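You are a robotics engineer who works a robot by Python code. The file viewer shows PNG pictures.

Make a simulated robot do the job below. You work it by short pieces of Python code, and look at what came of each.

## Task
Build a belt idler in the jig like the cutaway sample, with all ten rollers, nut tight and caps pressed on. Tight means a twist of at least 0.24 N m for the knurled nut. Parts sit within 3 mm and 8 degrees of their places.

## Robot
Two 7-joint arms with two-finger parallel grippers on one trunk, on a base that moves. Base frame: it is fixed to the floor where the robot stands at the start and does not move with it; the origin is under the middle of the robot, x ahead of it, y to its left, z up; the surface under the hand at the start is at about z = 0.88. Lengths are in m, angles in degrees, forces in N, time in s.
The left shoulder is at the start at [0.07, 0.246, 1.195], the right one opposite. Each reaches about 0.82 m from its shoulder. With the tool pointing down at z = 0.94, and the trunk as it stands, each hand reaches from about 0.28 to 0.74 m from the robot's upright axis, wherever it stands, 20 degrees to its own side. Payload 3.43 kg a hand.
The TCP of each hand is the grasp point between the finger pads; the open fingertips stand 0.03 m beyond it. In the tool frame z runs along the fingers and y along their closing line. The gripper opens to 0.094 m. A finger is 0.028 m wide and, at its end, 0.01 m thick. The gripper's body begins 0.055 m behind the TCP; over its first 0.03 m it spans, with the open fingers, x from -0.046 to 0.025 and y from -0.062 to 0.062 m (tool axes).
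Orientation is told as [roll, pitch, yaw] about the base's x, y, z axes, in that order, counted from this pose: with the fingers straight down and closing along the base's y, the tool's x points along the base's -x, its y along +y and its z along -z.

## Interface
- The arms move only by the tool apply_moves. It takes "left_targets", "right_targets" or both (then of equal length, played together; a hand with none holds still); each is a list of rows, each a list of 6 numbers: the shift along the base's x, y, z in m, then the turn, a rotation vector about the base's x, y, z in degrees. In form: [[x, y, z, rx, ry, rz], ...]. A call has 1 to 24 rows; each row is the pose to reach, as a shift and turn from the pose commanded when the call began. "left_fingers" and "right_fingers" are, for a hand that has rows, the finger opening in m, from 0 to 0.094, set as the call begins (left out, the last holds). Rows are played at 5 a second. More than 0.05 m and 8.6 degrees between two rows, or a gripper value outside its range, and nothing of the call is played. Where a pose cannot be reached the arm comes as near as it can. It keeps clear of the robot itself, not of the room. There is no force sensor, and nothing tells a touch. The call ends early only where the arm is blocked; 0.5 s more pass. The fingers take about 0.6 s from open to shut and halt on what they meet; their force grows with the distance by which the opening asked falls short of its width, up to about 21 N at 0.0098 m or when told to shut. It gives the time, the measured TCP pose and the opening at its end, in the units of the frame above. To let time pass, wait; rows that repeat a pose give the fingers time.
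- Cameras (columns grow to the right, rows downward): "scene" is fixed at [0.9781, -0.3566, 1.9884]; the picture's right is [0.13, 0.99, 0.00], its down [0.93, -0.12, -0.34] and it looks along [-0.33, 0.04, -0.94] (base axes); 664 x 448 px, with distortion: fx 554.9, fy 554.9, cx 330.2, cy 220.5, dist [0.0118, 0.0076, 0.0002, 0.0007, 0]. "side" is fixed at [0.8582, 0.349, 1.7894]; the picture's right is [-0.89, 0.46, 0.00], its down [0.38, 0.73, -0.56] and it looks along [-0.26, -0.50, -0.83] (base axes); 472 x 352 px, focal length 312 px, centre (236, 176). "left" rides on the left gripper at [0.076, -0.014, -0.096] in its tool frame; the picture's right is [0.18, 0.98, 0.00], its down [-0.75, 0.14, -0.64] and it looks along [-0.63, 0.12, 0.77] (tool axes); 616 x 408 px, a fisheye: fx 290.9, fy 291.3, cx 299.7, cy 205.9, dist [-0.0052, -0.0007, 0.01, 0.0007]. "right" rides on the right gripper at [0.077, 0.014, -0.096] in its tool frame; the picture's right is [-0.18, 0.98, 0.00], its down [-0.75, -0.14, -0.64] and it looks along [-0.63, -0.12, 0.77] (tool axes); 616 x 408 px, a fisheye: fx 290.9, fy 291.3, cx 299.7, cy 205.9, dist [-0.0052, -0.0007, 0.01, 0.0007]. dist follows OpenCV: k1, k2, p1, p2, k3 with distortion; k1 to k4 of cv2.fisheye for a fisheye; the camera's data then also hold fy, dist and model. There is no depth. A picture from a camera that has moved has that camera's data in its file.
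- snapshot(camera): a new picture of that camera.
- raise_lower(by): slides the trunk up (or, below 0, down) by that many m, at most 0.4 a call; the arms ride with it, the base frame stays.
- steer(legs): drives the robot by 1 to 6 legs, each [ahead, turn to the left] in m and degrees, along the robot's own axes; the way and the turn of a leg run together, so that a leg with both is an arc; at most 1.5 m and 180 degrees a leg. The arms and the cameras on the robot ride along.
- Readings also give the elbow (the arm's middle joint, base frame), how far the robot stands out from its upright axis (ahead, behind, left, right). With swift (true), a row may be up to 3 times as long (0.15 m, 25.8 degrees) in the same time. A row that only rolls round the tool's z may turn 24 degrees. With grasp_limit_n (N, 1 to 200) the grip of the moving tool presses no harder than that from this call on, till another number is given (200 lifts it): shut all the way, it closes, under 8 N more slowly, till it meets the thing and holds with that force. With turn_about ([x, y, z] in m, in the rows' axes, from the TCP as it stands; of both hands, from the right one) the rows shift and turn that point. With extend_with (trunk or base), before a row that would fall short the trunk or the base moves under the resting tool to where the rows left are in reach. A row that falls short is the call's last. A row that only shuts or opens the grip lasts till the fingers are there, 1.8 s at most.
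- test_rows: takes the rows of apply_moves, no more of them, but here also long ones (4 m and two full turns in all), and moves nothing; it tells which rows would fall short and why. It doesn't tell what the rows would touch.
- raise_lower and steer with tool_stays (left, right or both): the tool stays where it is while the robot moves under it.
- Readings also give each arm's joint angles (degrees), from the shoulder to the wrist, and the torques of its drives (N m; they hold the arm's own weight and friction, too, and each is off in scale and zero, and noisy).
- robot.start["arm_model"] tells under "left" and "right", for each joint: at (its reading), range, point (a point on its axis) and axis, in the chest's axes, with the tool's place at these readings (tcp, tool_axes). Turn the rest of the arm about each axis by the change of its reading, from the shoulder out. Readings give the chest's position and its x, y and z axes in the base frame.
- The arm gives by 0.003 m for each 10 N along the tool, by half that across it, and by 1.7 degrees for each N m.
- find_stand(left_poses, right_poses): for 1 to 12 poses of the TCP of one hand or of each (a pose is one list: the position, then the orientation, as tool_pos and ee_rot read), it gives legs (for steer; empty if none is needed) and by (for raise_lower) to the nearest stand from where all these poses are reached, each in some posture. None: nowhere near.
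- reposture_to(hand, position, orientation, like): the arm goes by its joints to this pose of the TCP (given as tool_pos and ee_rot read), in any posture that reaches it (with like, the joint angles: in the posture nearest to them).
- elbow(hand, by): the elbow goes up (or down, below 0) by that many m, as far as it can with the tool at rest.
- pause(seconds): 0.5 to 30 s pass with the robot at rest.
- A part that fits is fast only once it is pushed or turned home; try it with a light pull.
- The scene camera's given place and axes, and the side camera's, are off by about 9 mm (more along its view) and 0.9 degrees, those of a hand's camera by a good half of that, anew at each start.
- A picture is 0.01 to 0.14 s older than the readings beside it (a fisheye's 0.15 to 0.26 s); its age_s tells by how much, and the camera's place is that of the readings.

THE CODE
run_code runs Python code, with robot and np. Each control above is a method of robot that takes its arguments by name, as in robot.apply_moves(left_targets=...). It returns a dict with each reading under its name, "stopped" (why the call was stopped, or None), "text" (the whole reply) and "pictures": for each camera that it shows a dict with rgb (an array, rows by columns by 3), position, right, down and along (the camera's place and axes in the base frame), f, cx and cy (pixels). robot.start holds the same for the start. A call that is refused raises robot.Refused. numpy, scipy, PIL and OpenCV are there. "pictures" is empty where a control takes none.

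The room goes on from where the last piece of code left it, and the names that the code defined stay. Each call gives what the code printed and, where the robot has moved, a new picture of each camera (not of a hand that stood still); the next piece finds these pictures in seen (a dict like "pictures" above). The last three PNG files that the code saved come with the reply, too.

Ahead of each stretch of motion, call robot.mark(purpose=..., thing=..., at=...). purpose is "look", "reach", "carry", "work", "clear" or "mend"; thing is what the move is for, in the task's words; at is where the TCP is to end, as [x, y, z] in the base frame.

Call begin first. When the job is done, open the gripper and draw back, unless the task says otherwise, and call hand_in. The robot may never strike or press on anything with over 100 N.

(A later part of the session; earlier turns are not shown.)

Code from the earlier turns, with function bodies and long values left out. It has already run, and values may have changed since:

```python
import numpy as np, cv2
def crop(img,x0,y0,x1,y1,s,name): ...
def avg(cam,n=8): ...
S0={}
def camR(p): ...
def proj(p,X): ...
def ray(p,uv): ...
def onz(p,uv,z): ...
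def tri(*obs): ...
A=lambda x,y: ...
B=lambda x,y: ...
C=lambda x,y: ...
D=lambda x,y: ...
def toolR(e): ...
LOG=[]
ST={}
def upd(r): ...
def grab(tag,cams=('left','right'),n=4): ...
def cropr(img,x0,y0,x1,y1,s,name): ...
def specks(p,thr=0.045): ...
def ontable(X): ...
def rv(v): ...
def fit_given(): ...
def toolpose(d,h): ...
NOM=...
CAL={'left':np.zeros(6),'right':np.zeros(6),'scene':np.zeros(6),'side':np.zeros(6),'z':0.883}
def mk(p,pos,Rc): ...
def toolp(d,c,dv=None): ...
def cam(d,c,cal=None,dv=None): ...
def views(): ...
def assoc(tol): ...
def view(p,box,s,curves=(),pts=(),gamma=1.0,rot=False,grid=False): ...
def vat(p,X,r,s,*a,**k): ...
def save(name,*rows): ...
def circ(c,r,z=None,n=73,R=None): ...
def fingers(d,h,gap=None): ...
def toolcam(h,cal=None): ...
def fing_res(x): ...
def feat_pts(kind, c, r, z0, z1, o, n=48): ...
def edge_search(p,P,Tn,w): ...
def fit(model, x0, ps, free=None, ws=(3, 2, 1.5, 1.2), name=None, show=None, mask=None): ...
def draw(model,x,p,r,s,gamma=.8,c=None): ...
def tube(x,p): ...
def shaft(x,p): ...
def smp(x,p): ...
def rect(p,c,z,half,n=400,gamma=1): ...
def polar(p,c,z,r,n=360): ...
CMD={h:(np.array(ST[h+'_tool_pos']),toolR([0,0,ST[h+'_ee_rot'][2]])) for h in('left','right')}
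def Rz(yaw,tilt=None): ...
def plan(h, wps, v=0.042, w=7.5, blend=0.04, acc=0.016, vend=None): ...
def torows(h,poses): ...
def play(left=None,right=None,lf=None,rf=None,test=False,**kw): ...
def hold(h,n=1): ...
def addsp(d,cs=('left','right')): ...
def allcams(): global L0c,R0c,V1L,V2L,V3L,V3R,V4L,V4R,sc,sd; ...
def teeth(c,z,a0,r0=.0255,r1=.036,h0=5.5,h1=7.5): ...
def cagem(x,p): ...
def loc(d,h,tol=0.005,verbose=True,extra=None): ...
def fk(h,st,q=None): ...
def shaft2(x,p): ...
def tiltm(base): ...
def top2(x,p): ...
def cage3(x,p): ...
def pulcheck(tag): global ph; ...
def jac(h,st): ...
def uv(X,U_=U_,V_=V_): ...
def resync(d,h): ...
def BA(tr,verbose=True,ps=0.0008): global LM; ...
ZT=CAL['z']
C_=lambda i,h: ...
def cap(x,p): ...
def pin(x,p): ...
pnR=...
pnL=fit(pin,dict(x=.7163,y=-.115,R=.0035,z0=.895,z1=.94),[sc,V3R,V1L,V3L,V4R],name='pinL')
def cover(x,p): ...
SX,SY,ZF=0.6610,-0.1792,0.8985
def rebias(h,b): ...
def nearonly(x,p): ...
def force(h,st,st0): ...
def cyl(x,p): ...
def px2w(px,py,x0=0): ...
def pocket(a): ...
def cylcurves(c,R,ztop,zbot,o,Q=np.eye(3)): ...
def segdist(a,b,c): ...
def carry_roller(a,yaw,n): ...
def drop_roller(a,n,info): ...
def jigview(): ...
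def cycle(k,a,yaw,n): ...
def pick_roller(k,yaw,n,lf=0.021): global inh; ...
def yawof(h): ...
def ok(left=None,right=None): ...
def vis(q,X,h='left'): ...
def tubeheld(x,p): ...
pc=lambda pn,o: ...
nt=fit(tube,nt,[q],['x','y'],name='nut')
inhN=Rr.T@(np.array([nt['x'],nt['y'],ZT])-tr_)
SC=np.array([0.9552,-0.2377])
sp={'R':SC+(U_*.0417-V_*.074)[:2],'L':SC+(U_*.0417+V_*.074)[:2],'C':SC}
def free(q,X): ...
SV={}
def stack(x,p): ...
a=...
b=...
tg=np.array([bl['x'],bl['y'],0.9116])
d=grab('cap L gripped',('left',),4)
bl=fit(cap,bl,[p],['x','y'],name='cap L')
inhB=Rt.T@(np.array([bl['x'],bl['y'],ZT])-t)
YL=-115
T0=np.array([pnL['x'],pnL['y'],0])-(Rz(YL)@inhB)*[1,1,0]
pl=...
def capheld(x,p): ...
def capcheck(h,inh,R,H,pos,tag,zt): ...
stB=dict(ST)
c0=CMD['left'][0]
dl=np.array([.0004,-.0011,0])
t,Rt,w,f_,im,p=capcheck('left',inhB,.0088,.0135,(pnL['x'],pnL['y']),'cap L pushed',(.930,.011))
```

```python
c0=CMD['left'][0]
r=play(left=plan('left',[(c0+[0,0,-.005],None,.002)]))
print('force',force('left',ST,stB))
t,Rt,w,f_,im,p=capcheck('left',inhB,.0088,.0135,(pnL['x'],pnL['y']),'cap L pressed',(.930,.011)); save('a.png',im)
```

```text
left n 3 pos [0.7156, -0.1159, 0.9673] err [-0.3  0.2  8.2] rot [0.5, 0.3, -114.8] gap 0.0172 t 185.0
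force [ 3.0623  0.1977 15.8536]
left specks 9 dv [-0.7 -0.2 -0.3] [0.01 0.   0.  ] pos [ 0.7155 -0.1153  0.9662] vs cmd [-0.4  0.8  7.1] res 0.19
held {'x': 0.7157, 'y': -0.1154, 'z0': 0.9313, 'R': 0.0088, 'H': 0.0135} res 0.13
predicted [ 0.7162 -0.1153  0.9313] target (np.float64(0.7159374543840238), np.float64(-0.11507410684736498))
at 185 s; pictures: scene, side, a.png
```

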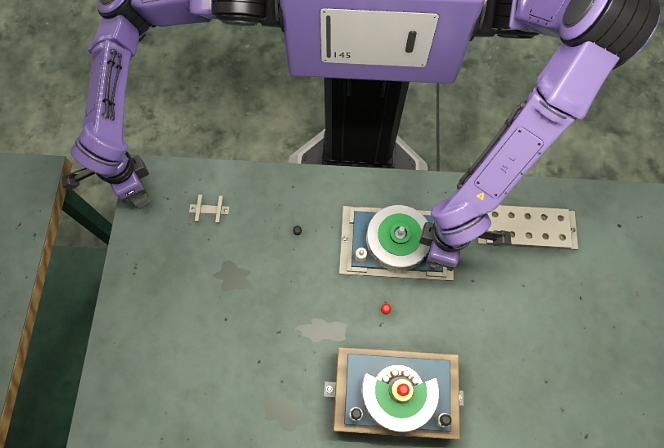

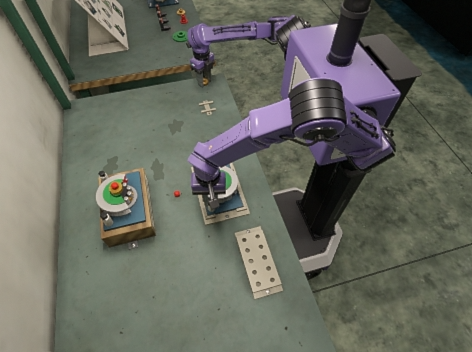

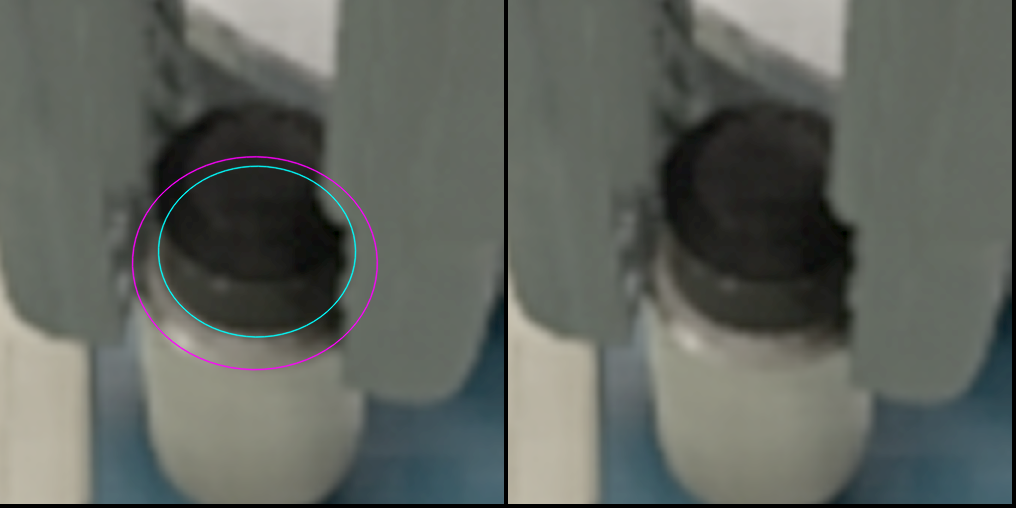

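```python
c0=CMD['left'][0]
r=play(left=plan('left',[(c0+[0,0,-.006],None,.002)]))
print('force',force('left',ST,stB))
t,Rt,w,f_,im2,p2=capcheck('left',inhB,.0088,.0135,(pnL['x'],pnL['y']),'cap L pressed 2',(.930,.011)); save('a.png',[im[1],im2[1]])
```

```text
left n 3 pos [0.7152, -0.116, 0.9665] err [-0.7  0.1 13.4] rot [0.7, 0.5, -114.8] gap 0.0172 t 185.9
force [ 2.7139  3.6035 28.6371]
left specks 9 dv [-0.8  0.2 -0.9] [0.   0.01 0.  ] pos [ 0.7153 -0.1156  0.9649] vs cmd [-0.6  0.5 11.8] res 0.16
held {'x': 0.7157, 'y': -0.1163, 'z0': 0.93, 'R': 0.0088, 'H': 0.0135} res 0.29
predicted [ 0.7162 -0.1155  0.93  ] target (np.float64(0.7159374543840238), np.float64(-0.11507410684736498))
at 186 s; pictures: scene, side, a.png
```

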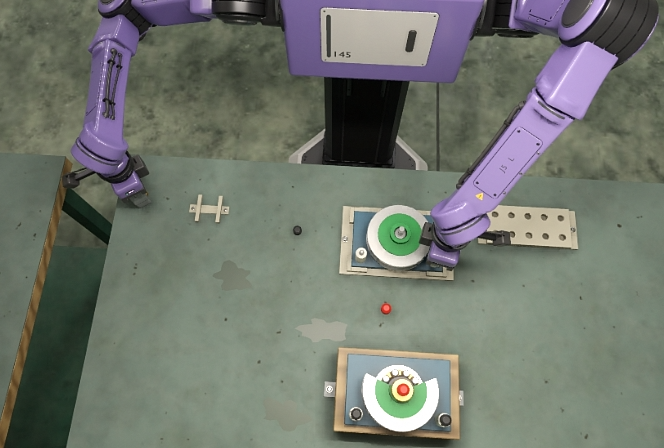

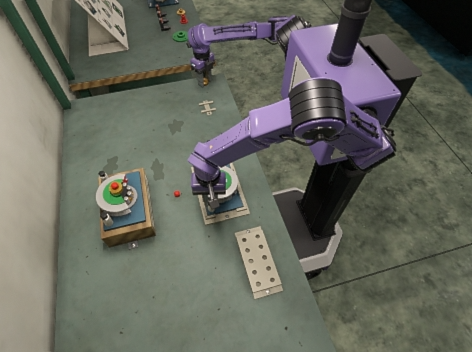

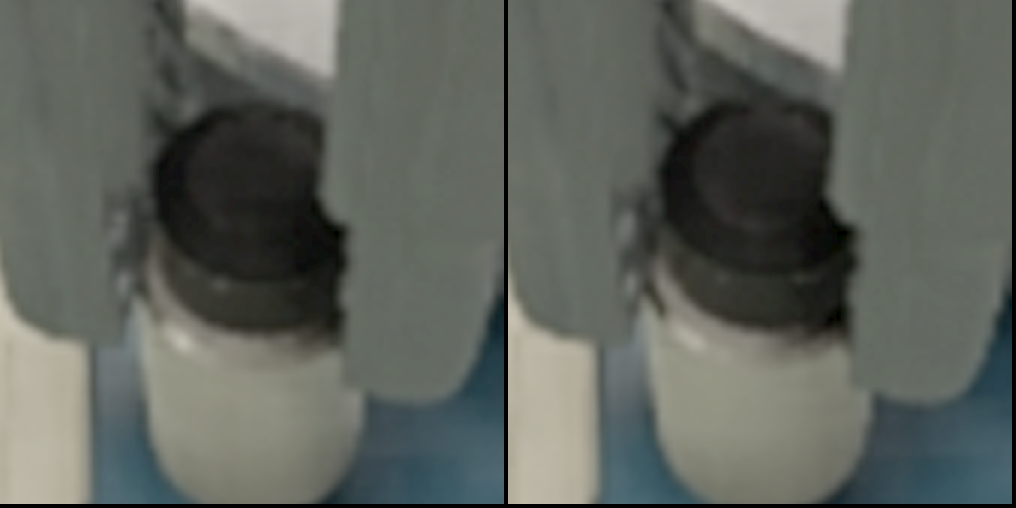

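```python
c0=CMD['left'][0]
r=play(left=plan('left',[((c0[0],c0[1],0.9682),None,.006)]))
print('force',force('left',ST,stB))
t,Rt,w,f_,im3,p3=capcheck('left',inhB,.0088,.0135,(pnL['x'],pnL['y']),'cap L pulled',(.930,.011)); save('a.png',[im2[1],im3[1]])
```

```text
left n 3 pos [0.7146, -0.1157, 0.9651] err [-1.3  0.4 -3.1] rot [0.0, 0.2, -114.7] gap 0.0172 t 187.0
force [ 1.12   -0.4121 -4.672 ]
left specks 9 dv [ 0.4 -0.7  0.3] [-0.   -0.06 -0.11] pos [ 0.7164 -0.1155  0.9655] vs cmd [ 0.5  0.6 -2.7] res 0.24
held {'x': 0.7164, 'y': -0.1164, 'z0': 0.9306, 'R': 0.0088, 'H': 0.0135} res 0.27
predicted [ 0.7169 -0.1155  0.9306] target (np.float64(0.7159374543840238), np.float64(-0.11507410684736498))
at 187 s; pictures: scene, side, a.png
```

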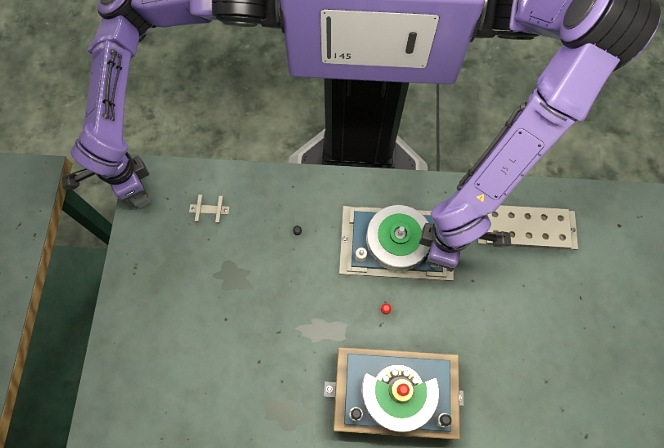

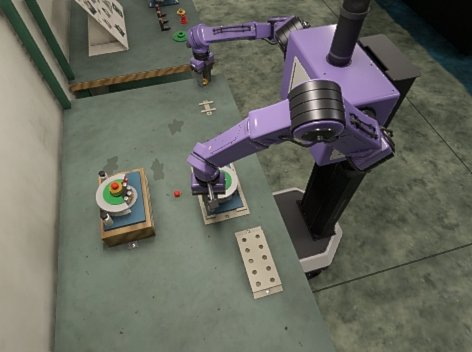

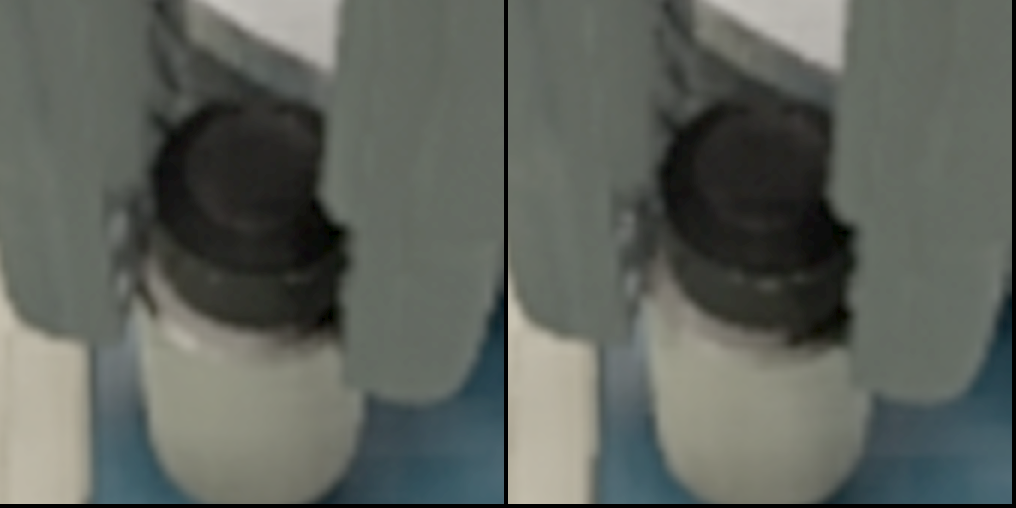

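```python
def camat(h,pos,yaw):
    R=Rz(yaw); return mk(S0[h],np.array(pos)+R@(NOM[h][0]+CAL[h][:3]),R@rv(CAL[h][3:])@NOM[h][1])
for yw in(-60,-45,-30): print(yw,proj(camat('left',(0.70,0.10,1.03),yw),[[SX,SY,.955],[pnL['x'],pnL['y'],.94],[pnR['x'],pnR['y'],.94]]).round())
c1=CMD['right'][0]
YN=262; T0=np.array([SX,SY,0])-(Rz(YN)@inhN)*[1,1,0]
pr=plan('right',[((c1[0],c1[1],0.96),None,.025),((0.52,-0.60,1.02),135),((0.60,-0.38,1.03),200),((T0[0],T0[1],1.03),YN),((T0[0],T0[1],0.9705+inhN[2]),YN,.01)],blend=.025,w=8.3)
c0=CMD['left'][0]
pl=plan('left',[((c0[0],c0[1],1.0),None,.03),((0.71,-0.04,1.03),-95),((0.70,0.10,1.03),-45)],blend=.02)
print(len(pl),len(pr),min(round(float(np.linalg.norm(pl[min(i,len(pl)-1)][0]-pr[min(i,len(pr)-1)][0])),2) for i in range(len(pr))))
play(pl,pr,test=True)
```

```text
-60 [[126. 277.]
 [186. 266.]
 [134. 298.]]
-45 [[ 80. 240.]
 [144. 240.]
 [ 82. 264.]]
-30 [[ 39. 193.]
 [106. 206.]
 [ 34. 218.]]
13 25 0.28
25 rows; every row is in reach
at 187 s; pictures: scene, side
```

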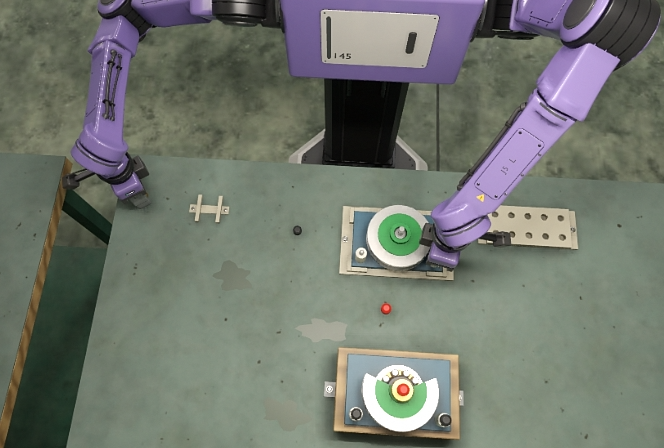

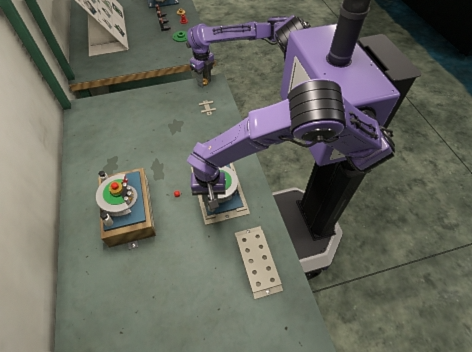

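```python
robot.mark(purpose='clear',thing='left black cap',at=[0.69,0.12,1.03])
r=play(left=hold('left',2),lf=0.032)
d=grab('cap L released',('left',),4); t,Rt=loc(d,'left'); p=cam(d,'left')
capL=fit(capheld,dict(x=pnL['x'],y=pnL['y'],z0=.931,R=.0088,H=.0135),[p],['z0'],name='cap L')
pl=plan('left',[((c0[0],c0[1],1.0),None,.03),((0.71,-0.04,1.03),-92),((0.69,0.12,1.03),-30)],blend=.02)
YN=258; T0=np.array([SX,SY,0])-(Rz(YN)@inhN)*[1,1,0]
pr=plan('right',[((c1[0],c1[1],0.955),None,.028),((0.52,-0.60,1.02),137),((0.60,-0.38,1.03),200),((T0[0],T0[1],1.026),YN),((T0[0],T0[1],0.9705+inhN[2]),YN,.011)],blend=.02,w=8.4)
print(len(pr)); print(np.array([q_[0] for q_ in pr])[-6:]); ok(pl,pr)
robot.mark(purpose='carry',thing='knurled nut',at=[T0[0],T0[1],0.955+inhN[2]])
r=play(pl,pr); print([l for l in r['text'].split('\n') if 'allow' in l or 'angles' in l])
d=grab('nut hover',('left','right'),4); d['right'],_=avg('right',4); t,Rt=loc(d,'right'); p=cam(d,'right'); w=t+Rt@inhN; loc(d,'left'); q=cam(d,'left')
def nutm(x,p): return tube(dict(x,z1=x['z0']+.011),p)
nh=fit(nutm,dict(nt,x=w[0],y=w[1],z0=w[2]),[p],['x','y'],name='held'); print(w)
def covm(x,p):
    o=p['position'];c=(x['x'],x['y']); return [feat_pts((-45,45),c,.0442,.9312,0,o),feat_pts((-45,45),c,.065,.9295,0,o),feat_pts((-40,40),c,.0207,.9425,0,o)]
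fit(covm,dict(x=SX,y=SY),[p],name='cover/pulley')
save('a.png',[vat(p,w,70,5,[(circ([nh['x'],nh['y'],w[2]+.011],.0181),1),(circ([SX,SY,.9665],.0053),0)],rot=True,gamma=.7),vat(q,w,45,7,[(circ([nh['x'],nh['y'],w[2]],.0181),1),(circ([SX,SY,.9425],.0207),0)],rot=True)])
```

```text
left n 2 pos [0.7155, -0.1161, 0.9679] err [-0.4  0.  -0.3] rot [0.0, 0.2, -114.6] gap 0.0322 t 187.7
left specks 8 dv [-0.5 -0.2  0.4] [-0.   -0.02 -0.06] pos [ 0.7162 -0.1157  0.9678] vs cmd [ 0.3  0.4 -0.4] res 0.23
cap L {'x': 0.7159, 'y': -0.1151, 'z0': 0.9322, 'R': 0.0088, 'H': 0.0135} res 0.35
23
[[ 0.6444 -0.235   1.0271]
 [ 0.6518 -0.2106  1.0266]
 [ 0.6573 -0.1927  1.0262]
 [ 0.6605 -0.1822  1.0243]
 [ 0.6611 -0.1804  1.0161]
 [ 0.6611 -0.1804  1.0064]]
left n 23 pos [0.6899, 0.1211, 1.0287] err [-0.1  1.1 -1.3] rot [0.3, -0.1, -29.8] gap 0.0322 t 192.9
right n 23 pos [0.6611, -0.1785, 1.0058] err [-0.   1.9 -0.6] rot [0.0, -0.2, -101.8] gap 0.0352 t 192.9
['left_joint angles: [167.7, 14.4, -18.0, 125.4, -3.6, -45.4, -15.8]', 'right_joint angles: [108.3, 5.4, 72.9, 93.4, -45.9, -88.8, -160.4]', "left joints allow a turn about the tool's z of: [160.0, -160.0]", "right joints allow a turn about the tool's z of: [180.0, -50.0]"]
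right specks 13 dv [ 0.8 -0.1  0.7] [ 0.01  0.02 -0.06] pos [ 0.6622 -0.1793  1.007 ] vs cmd [1.1 1.  0.6] res 0.2
left specks 12 dv [-1.3 -0.6  0.4] [-0.02  0.02  0.04] pos [0.6886 0.121  1.0286] vs cmd [-1.4  1.  -1.4] res 0.09
held {'x': 0.6619, 'y': -0.1783, 'z1': 0.887, 'R': 0.0181, 'r': 0.0065, 'z0': 0.9711} res 0.3
[ 0.662  -0.1783  0.9711]
cover/pulley {'x': 0.6604, 'y': -0.1797} res 0.43
at 193 s; pictures: scene, right, left, side, a.png
```

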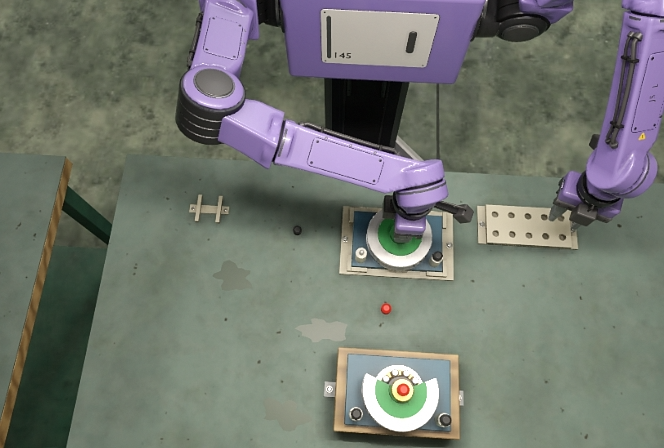

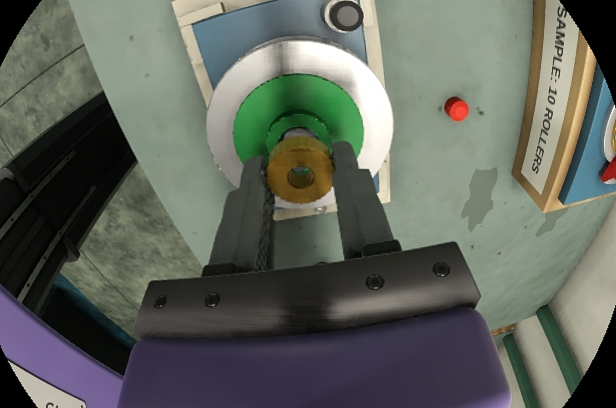

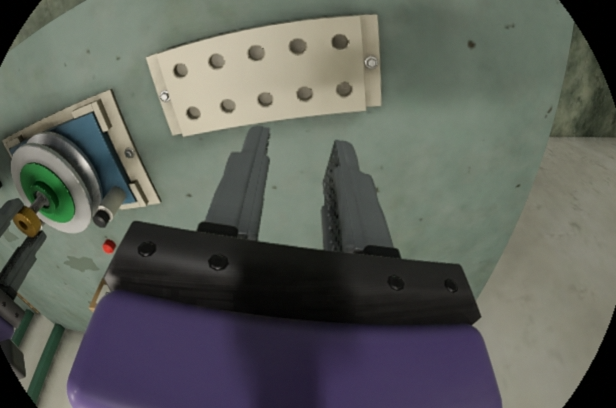

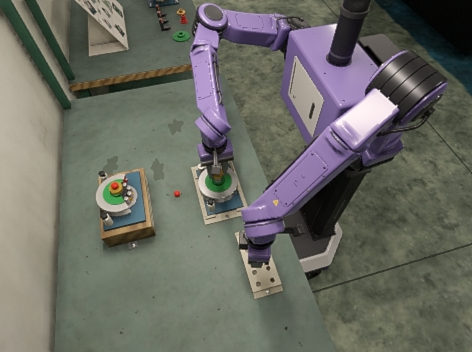

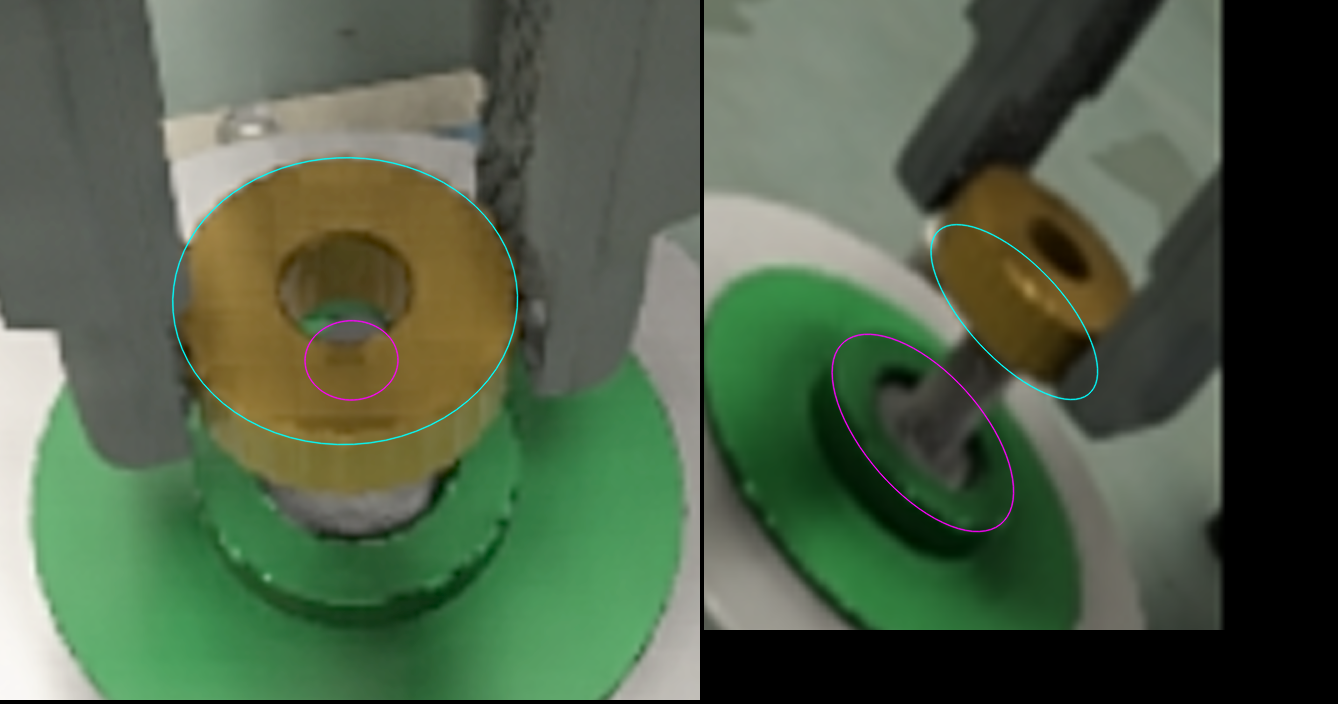

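```python
stN=dict(ST); c1=CMD['right'][0]; dl=np.array([-.0012,-.0012,0])
def nutcheck(tag):
    d=grab(tag,('right','left'),2); d['right'],_=avg('right',4); d['left'],_=avg('left',4); t,Rt=loc(d,'right'); p=cam(d,'right'); w=t+Rt@inhN; d['left']['dv']=LOG[INH]['left']['dv']; d['left']['T']=LOG[INH]['left']['T']; q=cam(d,'left')
    print('force',np.round(force('right',ST,stN),1),'nut underside',w,'tq',ST['right_joint torques'])
    return t,Rt,w,[vat(p,w,60,4,[(circ([SX,SY,.9665],.0053),0)],rot=True,gamma=.7),vat(q,[SX,SY,.955],35,7,rot=True,gamma=.8)]
INH=len(LOG)-1
r=play(right=plan('right',[(c1+dl+[0,0,-.002],None,.002),(c1+dl+[0,0,-.011],None,.003)]))
t,Rt,w,im=nutcheck('nut start'); save('a.png',im)
```

```text
right n 5 pos [0.6603, -0.1808, 0.9936] err [ 0.4  0.8 -1.8] rot [0.0, -0.2, -101.8] gap 0.0352 t 194.4
right specks 11 dv [ 0.4 -0.5  1. ] [-0.01 -0.01 -0.08] pos [ 0.6612 -0.1811  0.9948] vs cmd [ 1.3  0.4 -0.6] res 0.19
force [-1.  -2.4  1.4] nut underside [ 0.6611 -0.1801  0.9589] tq [16.72, 1.76, 7.97, -2.99, -0.1, -0.12, -0.05]
at 194 s; pictures: scene, right, side, a.png
```

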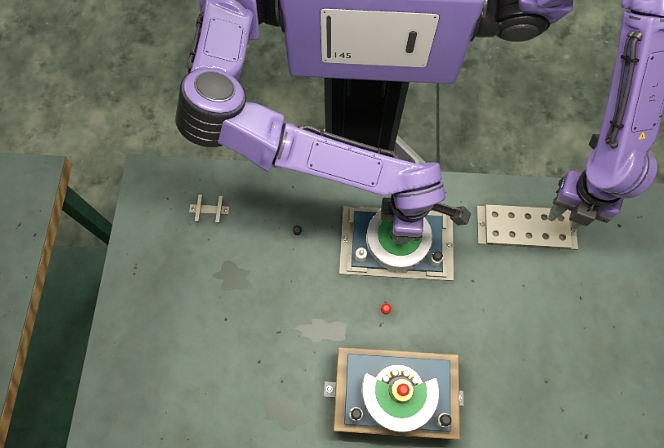

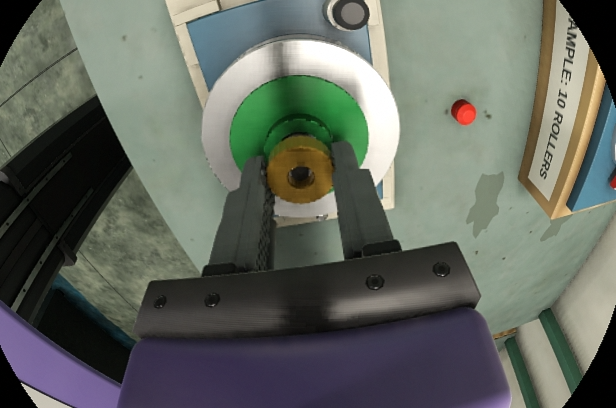

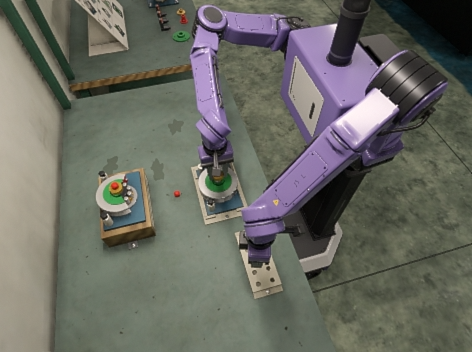

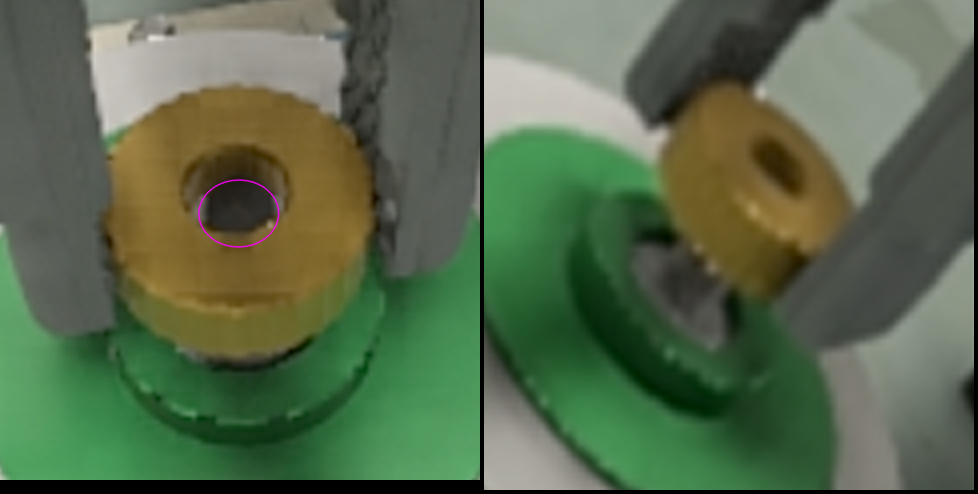

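```python
c1=CMD['right'][0]
r=play(right=plan('right',[(c1+[0,.0004,-.010],None,.003)]))
t,Rt,w,im=nutcheck('nut start 2'); save('a.png',im)
```

```text
right n 4 pos [0.6605, -0.1814, 0.9876] err [ 0.6 -0.2  2.2] rot [0.1, -0.2, -101.8] gap 0.0352 t 195.5
right specks 12 dv [ 0.   0.5 -0.7] [ 0.01  0.02 -0.02] pos [ 0.6605 -0.1811  0.9868] vs cmd [0.6 0.  1.4] res 0.17
force [-2.2 -5.8  6.7] nut underside [ 0.6604 -0.1801  0.9509] tq [14.92, 0.51, 7.27, -2.74, -0.13, 0.32, -0.11]
at 196 s; pictures: scene, right, side, a.png
```

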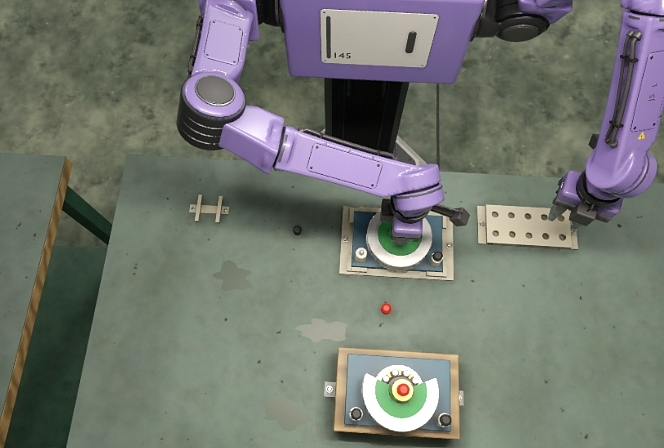

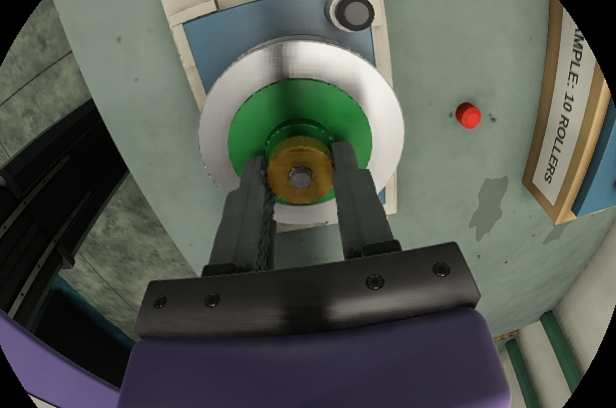

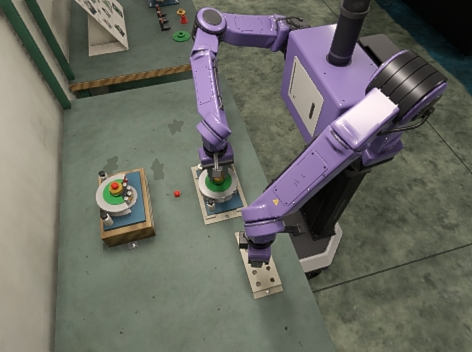

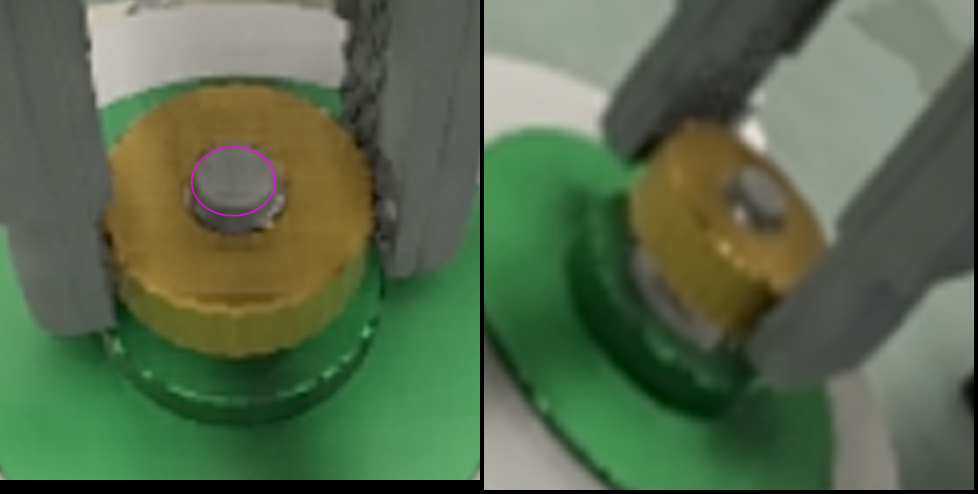

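```python
def screw(deg,dz,step=20,ecc=None,h='right',ease=True):
    e=inhN if ecc is None else ecc
    p0,R0_=CMD[h]; N=p0+R0_@e; n=max(1,int(np.ceil(abs(deg)/step))+(1 if ease and abs(deg)>60 else 0))
    wts=np.ones(n)
    if ease and abs(deg)>60: wts[0]=wts[-1]=.5
    fr=np.cumsum(wts)/wts.sum(); out=[]
    for f in fr:
        R=rv([0,0,-np.radians(deg)*f])@R0_; out.append((N-R@e+[0,0,dz*f],R))
    return out
def rows_unwrapped(h,poses):
    p0,R0_=CMD[h]; out=[];prev=0
    for p,R in poses:
        M=R@R0_.T; a=np.degrees(np.arctan2(M[1,0],M[0,0])); a=prev+(a-prev+180)%360-180; prev=a
        out.append([float(v) for v in np.r_[p-p0,0,0,a]])
    return out
for dg in(180,240,300,340):
    print(dg,robot.test_rows(right_targets=rows_unwrapped('right',screw(dg,-.002)))['text'])
```

```text
180 every row is in reach
240 every row is in reach
300 every row is in reach
340 every row is in reach
at 196 s; pictures: scene, side
```

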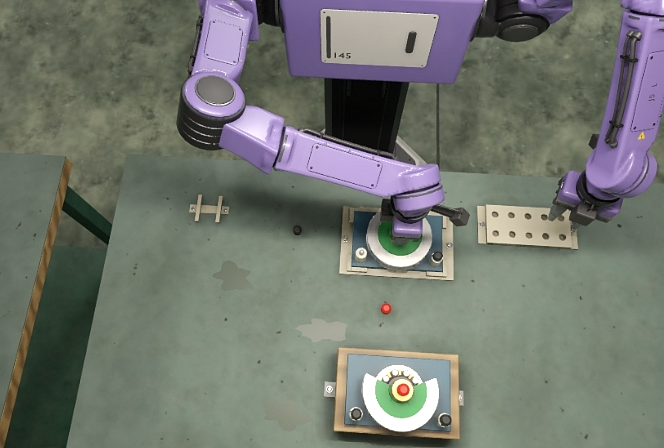

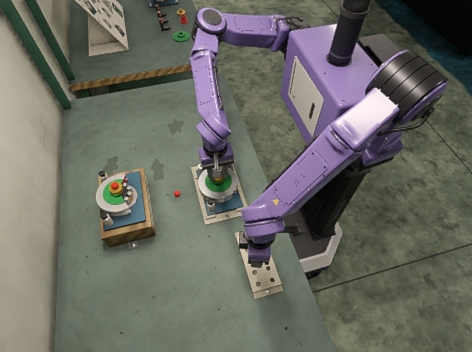

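```python
def playrows(h,poses,**kw):
    r=upd(robot.apply_moves(**{h+'_targets':rows_unwrapped(h,poses)},**kw))
    if r['stopped']:
        print('STOPPED',r['text']); CMD[h]=(np.array(r[h+'_tool_pos']),toolR(r[h+'_ee_rot'])); raise RuntimeError(r['stopped'])
    CMD[h]=poses[-1]
    print(h,'n',len(poses),'pos',r[h+'_tool_pos'],'err',np.round((np.array(r[h+'_tool_pos'])-CMD[h][0])*1e3,1),'rot',r[h+'_ee_rot'],'cmd yaw',round(yawof(h),1),'gap',r[h+'_finger_gap'],'t',r['clock'],r[h+'_joint angles'],[l for l in r['text'].split('\n') if h+' joints allow' in l])
    return r
robot.mark(purpose='work',thing='knurled nut',at=[SX,SY,0.9785])
try: r=playrows('right',screw(160,-.0015))
except robot.Refused as e: print('refused',e)
t,Rt,w,im=nutcheck('nut 160'); save('a.png',im)
```

```text
right n 9 pos [0.6605, -0.1778, 0.987] err [1.2 1.2 3.1] rot [-0.2, -0.4, 98.0] cmd yaw 98.0 gap 0.0352 t 197.9 [133.9, -12.0, 46.1, 93.5, -17.5, -57.9, -29.3] ["right joints allow a turn about the tool's z of: [20.0, -190.0]"]
right specks 7 dv [-0.4 -0.3 -0.8] [-0.01 -0.    0.65] pos [ 0.6597 -0.178   0.9859] vs cmd [0.4 0.9 2. ] res 0.27
force [-11.1   5.3  14.6] nut underside [ 0.6603 -0.1789  0.95  ] tq [12.54, 4.8, 1.58, -3.58, 0.12, -0.33, 0.01]
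at 198 s; pictures: scene, right, side, a.png
```

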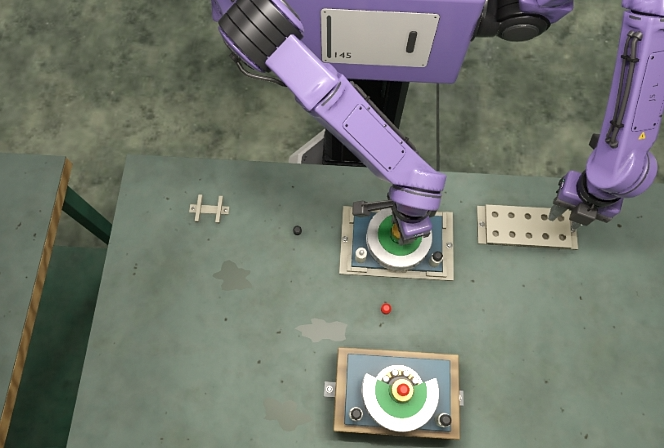

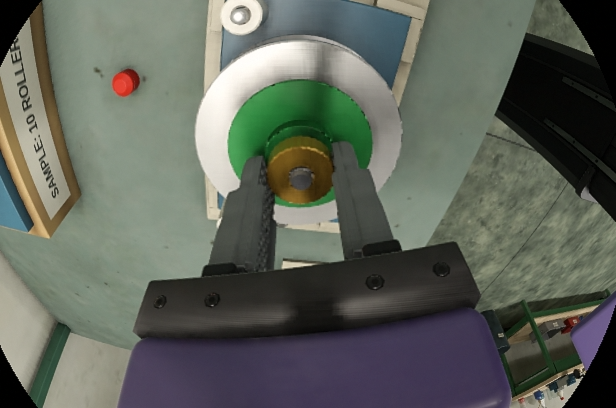

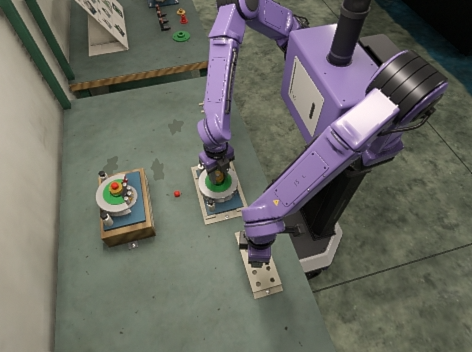

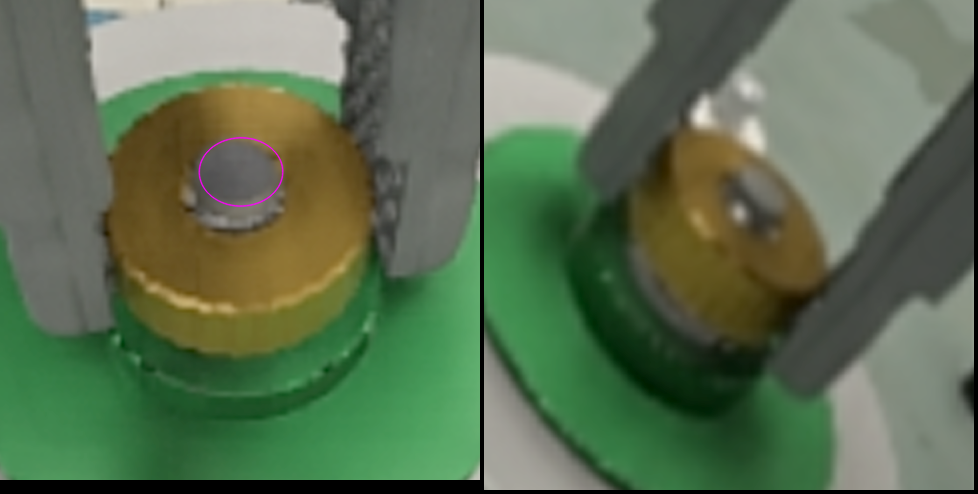

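```python
def studfit(p):
    m=lambda x,p:[feat_pts('far',(x['x'],x['y']),.0053,.9665,0,p['position'],32)]
    return m
def nutz(d):
    # height of the nut's top from the same picture: nut rim against the cover and the stud
    p=cam(d,'right')
    a=fit(lambda x,p:[feat_pts((-45,45),(x['x'],x['y']),.0442,.9312,0,p['position']),feat_pts((-55,55),(x['x'],x['y']),.065,.9295,0,p['position'])],dict(x=SX,y=SY),[p],ws=(2,1.5,1))
    b=fit(lambda x,p:[feat_pts('far',(a['x'],a['y']),.0181,x['z'],0,p['position'],64),feat_pts('near',(a['x'],a['y']),.0181,x['z']-.011,0,p['position'],48)],dict(z=(toolp(d,'right')[0]+toolp(d,'right')[1]@inhN)[2]+.011),[p],ws=(3,2,1.5,1))
    return round(b['z']-.011,4),round(a['x'],4),round(a['y'],4)
for e in LOG[-4:]: print(e['tag'],nutz(e),fk('right',e['st']))
for dg in(100,140,180,200):
    print(dg,robot.test_rows(right_targets=rows_unwrapped('right',screw(dg,-.0015)))['text'])
```

```text
nut hover (np.float64(0.9687), np.float64(0.6605), np.float64(-0.1798)) [ 0.6619 -0.1784  1.0054]
nut start (np.float64(0.9592), np.float64(0.6606), np.float64(-0.1798)) [ 0.6617 -0.1807  0.9937]
nut start 2 (np.float64(0.9516), np.float64(0.6606), np.float64(-0.1798)) [ 0.6602 -0.1809  0.9874]
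nut 160 (np.float64(0.9499), np.float64(0.6603), np.float64(-0.1787)) [ 0.6601 -0.1767  0.9853]
100 every row is in reach
140 every row is in reach
180 every row is in reach
200 every row is in reach
at 198 s; pictures: scene, side
```

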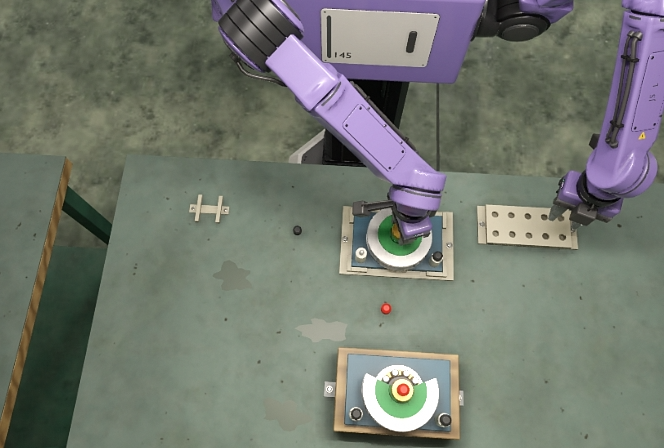

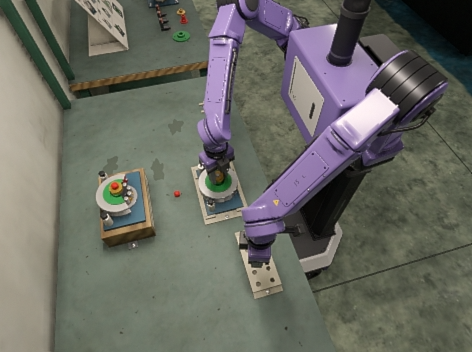

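```python
r=playrows('right',screw(170,-.0011))
t,Rt,w,im=nutcheck('nut 330'); save('a.png',im); print(nutz(LOG[-1]))
```

```text
right n 10 pos [0.6613, -0.1814, 0.9851] err [ 0.8 -0.5  2.3] rot [0.1, -0.3, -72.1] cmd yaw -72.0 gap 0.0352 t 200.6 [136.8, -14.9, 43.1, 93.6, -12.0, -56.0, 136.2] ["right joints allow a turn about the tool's z of: [0.0, -360.0]"]
right specks 4 dv [ 0.   0.3 -0.3] [-0.    0.03  0.39] pos [ 0.6616 -0.1809  0.9853] vs cmd [1.1 0.  2.4] res 0.51
force [-14.7   1.7  14.3] nut underside [ 0.661  -0.1801  0.9493] tq [12.63, 5.33, 2.81, -5.43, 0.26, 0.05, -0.01]
(np.float64(0.9501), np.float64(0.6609), np.float64(-0.1799))
at 201 s; pictures: scene, right, side, a.png
```

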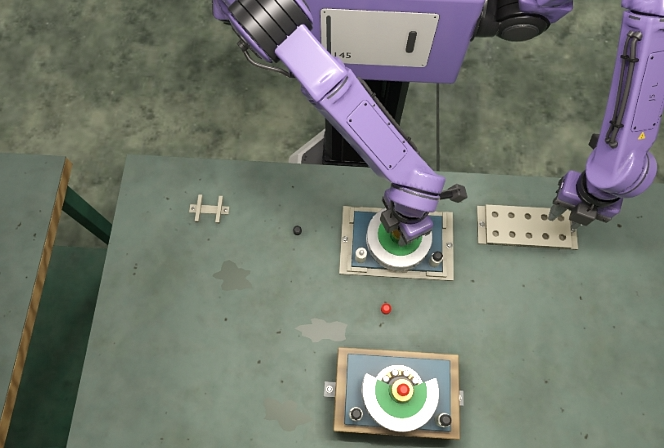

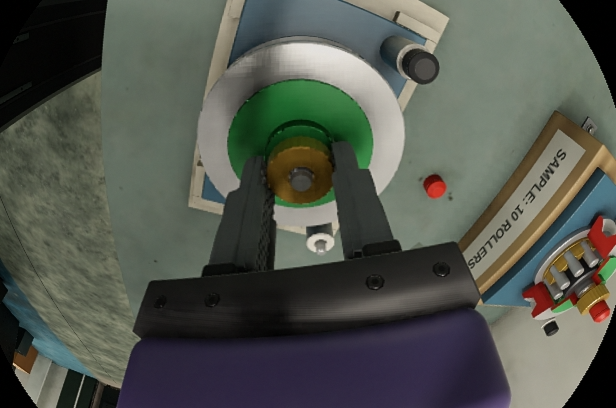

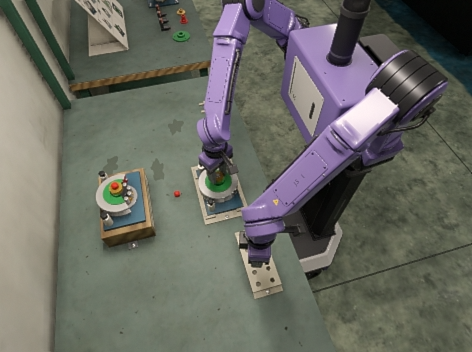

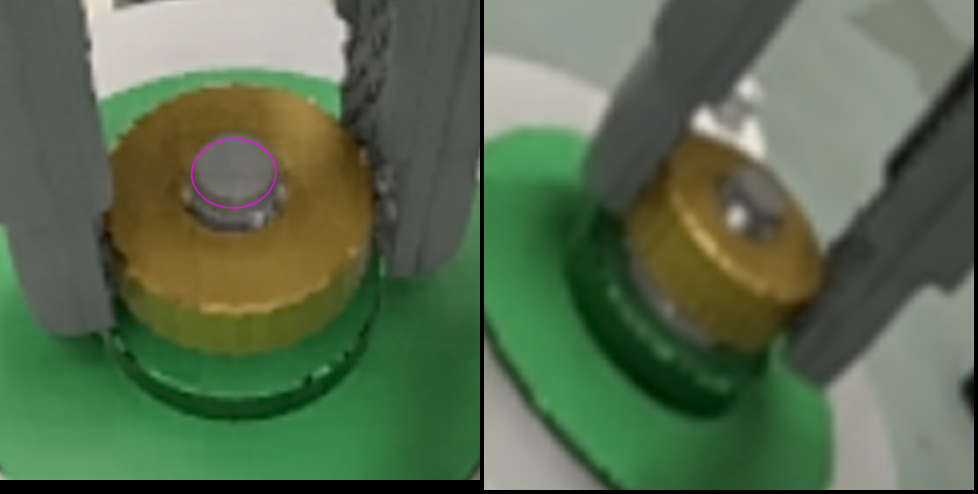

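```python
QL=cam(LOG[INH],'left')
def lview(e): q=dict(QL); q['rgb']=e['left']['rgb']; return q
def yel(e):
    im=e['left']['rgb'].astype(float); return im
def nutzL(e,z0,show=False):
    q=lview(e)
    m=lambda x,p:[feat_pts((-35,35),(SX+DL[0],SY+DL[1]),.0178,x['z']+.0112,0,p['position'],48),feat_pts((-35,35),(SX+DL[0],SY+DL[1]),.0178,x['z']+.0003,0,p['position'],48),feat_pts((145,215),(SX+DL[0],SY+DL[1]),.0178,x['z']+.0112,0,p['position'],48)]
    b=fit(m,dict(z=z0),[q],ws=(2,1.5,1))
    return (b['z'],draw(m,b,q,22,9)) if show else b['z']
a=fit(lambda x,p:[feat_pts((-80,80),(x['x'],x['y']),.0442,.9322,0,p['position']),feat_pts((-70,70),(x['x'],x['y']),.0207,.9425,0,p['position'])],dict(x=SX,y=SY),[QL],ws=(2,1.5,1),name='cover'); DL=(a['x']-SX,a['y']-SY)
ims=[]
for e,z in zip(LOG[-4:],(.959,.951,.950,.950)):
    zz,i=nutzL(e,z,True); print(e['tag'],zz,fk('right',e['st'])[2]-inhN[2],e['st']['right_tool_pos'][2]-inhN[2],e['right']['position'][2]); ims.append(i)
save('a.png',ims[1:],[vat(lview(e),[SX,SY,.955],22,9,rot=True,gamma=.8) for e in LOG[-3:]])
```

```text
cover {'x': 0.6607, 'y': -0.1798} res 0.12
nut start 0.9598207826640395 0.9577543217448861 0.95766581194258 1.0896
nut start 2 0.9510781805748033 0.9515045074997552 0.95166581194258 1.083
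nut 160 0.9503508375029475 0.9493541419875013 0.95106581194258 1.0816
nut 330 0.9489667957818823 0.9490084269125343 0.94916581194258 1.0815
at 201 s; pictures: a.png
```

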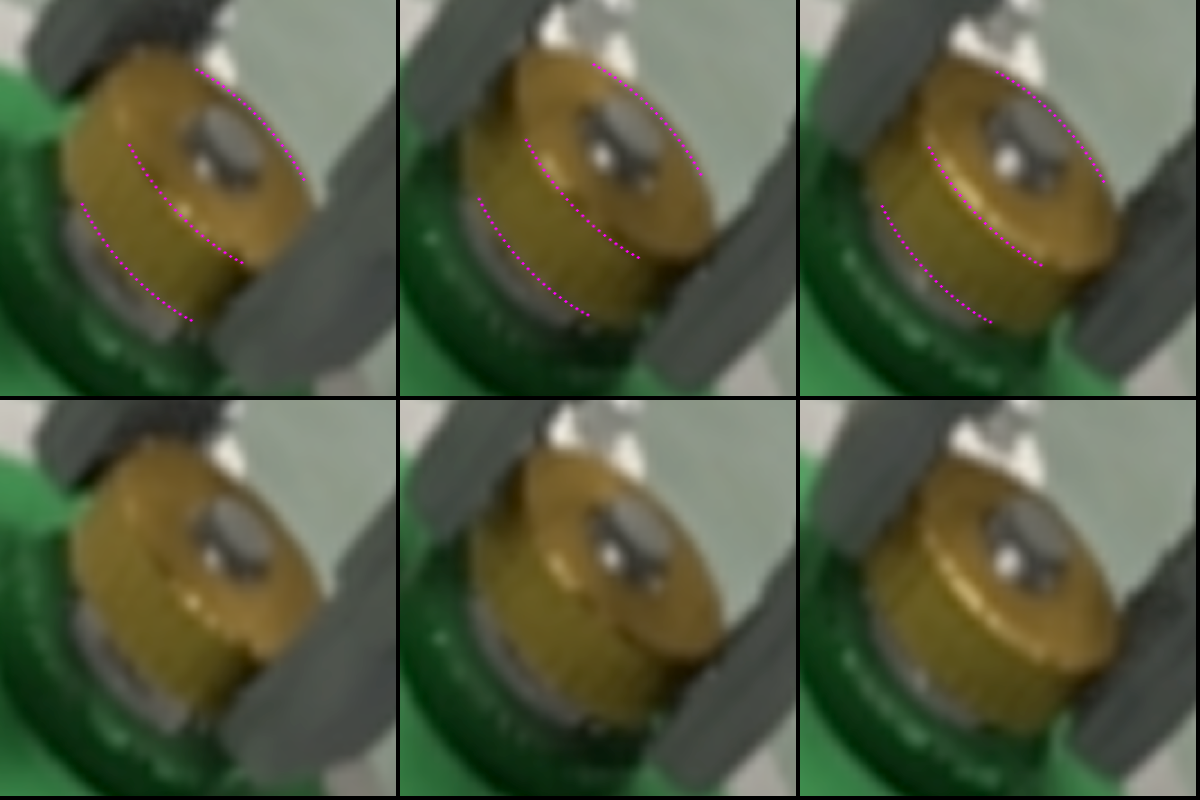

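```python
NC=np.array([SX-.0007,SY-.0003]); TOT=[330]
def turnback(deg,zn):
    # zn: height of the nut's underside
    p0,R0_=CMD['right']; ps=screw(-deg,0,step=23.5,ecc=np.zeros(3)); n=len(ps); tg=np.r_[NC,zn+.0358]
    return [(p0+(tg-p0)*min(1,(i+1)/3),R) for i,(p,R) in enumerate(ps)]
def regrip(deg,zn,**kw):
    global inhN
    p0,R0_=CMD['right']
    play(right=[(np.r_[p0[:2],zn+.0358],R0_)]*2,rf=0.047)
    ps=turnback(deg,zn); rr=robot.test_rows(right_targets=rows_unwrapped('right',ps)); assert 'every row' in rr['text'],rr['text']
    playrows('right',ps)
    d=grab('turned back',('left',),4); z=nutzL(d,zn); print('nut z after turning back',z)
    r=play(right=hold('right'),rf=0.0,**kw); assert 0.033<r['right_finger_gap']<0.038
    inhN=np.array([0,0,.0358]); return z
def stroke(deg,dz,zn,step=23.5):
    ps=screw(deg,dz,step=step); rr=robot.test_rows(right_targets=rows_unwrapped('right',ps)); assert 'every row' in rr['text'],rr['text']
    r=playrows('right',ps); TOT[0]+=deg
    d=grab('nut %d'%TOT[0],('left','right'),4); z,i=nutzL(d,zn+dz,True); print('total',TOT[0],'nut z',z,'fk',fk('right',ST)[2]-.0358,'tq',ST['right_joint torques']); return z,i
z=regrip(342,0.9490)
z,i1=stroke(342,-.0027,0.9490); save('a.png',i1)
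```

```text
right n 2 pos [0.6607, -0.1804, 0.9835] err [ 0.2  0.5 -1.3] rot [0.1, -0.3, -72.1] gap 0.047 t 201.3
right n 16 pos [0.6609, -0.1785, 0.9841] err [ 0.6  1.  -0.7] rot [0.3, -0.3, -90.0] cmd yaw -90.0 gap 0.047 t 205.2 [80.8, 7.7, 95.9, 93.4, -59.7, -117.3, -156.8] ["right joints allow a turn about the tool's z of: [350.0, -40.0]"]
nut z after turning back 0.9491622506698435
right n 1 pos [0.6588, -0.1778, 0.9842] err [-1.5  1.7 -0.6] rot [0.2, -0.3, -90.0] gap 0.035 t 206.1
right n 16 pos [0.6609, -0.1789, 0.9826] err [0.6 0.6 0.5] rot [0.0, 0.2, -72.3] cmd yaw -72.0 gap 0.035 t 210.0 [136.0, -14.7, 43.4, 93.5, -12.7, -55.6, 136.8] ["right joints allow a turn about the tool's z of: [0.0, -360.0]"]
total 672 nut z 0.947888823822896 fk 0.9476790004567874 tq [14.17, 6.01, 2.17, -5.4, 0.02, 0.03, 0.0]
at 210 s; pictures: scene, side, a.png
```

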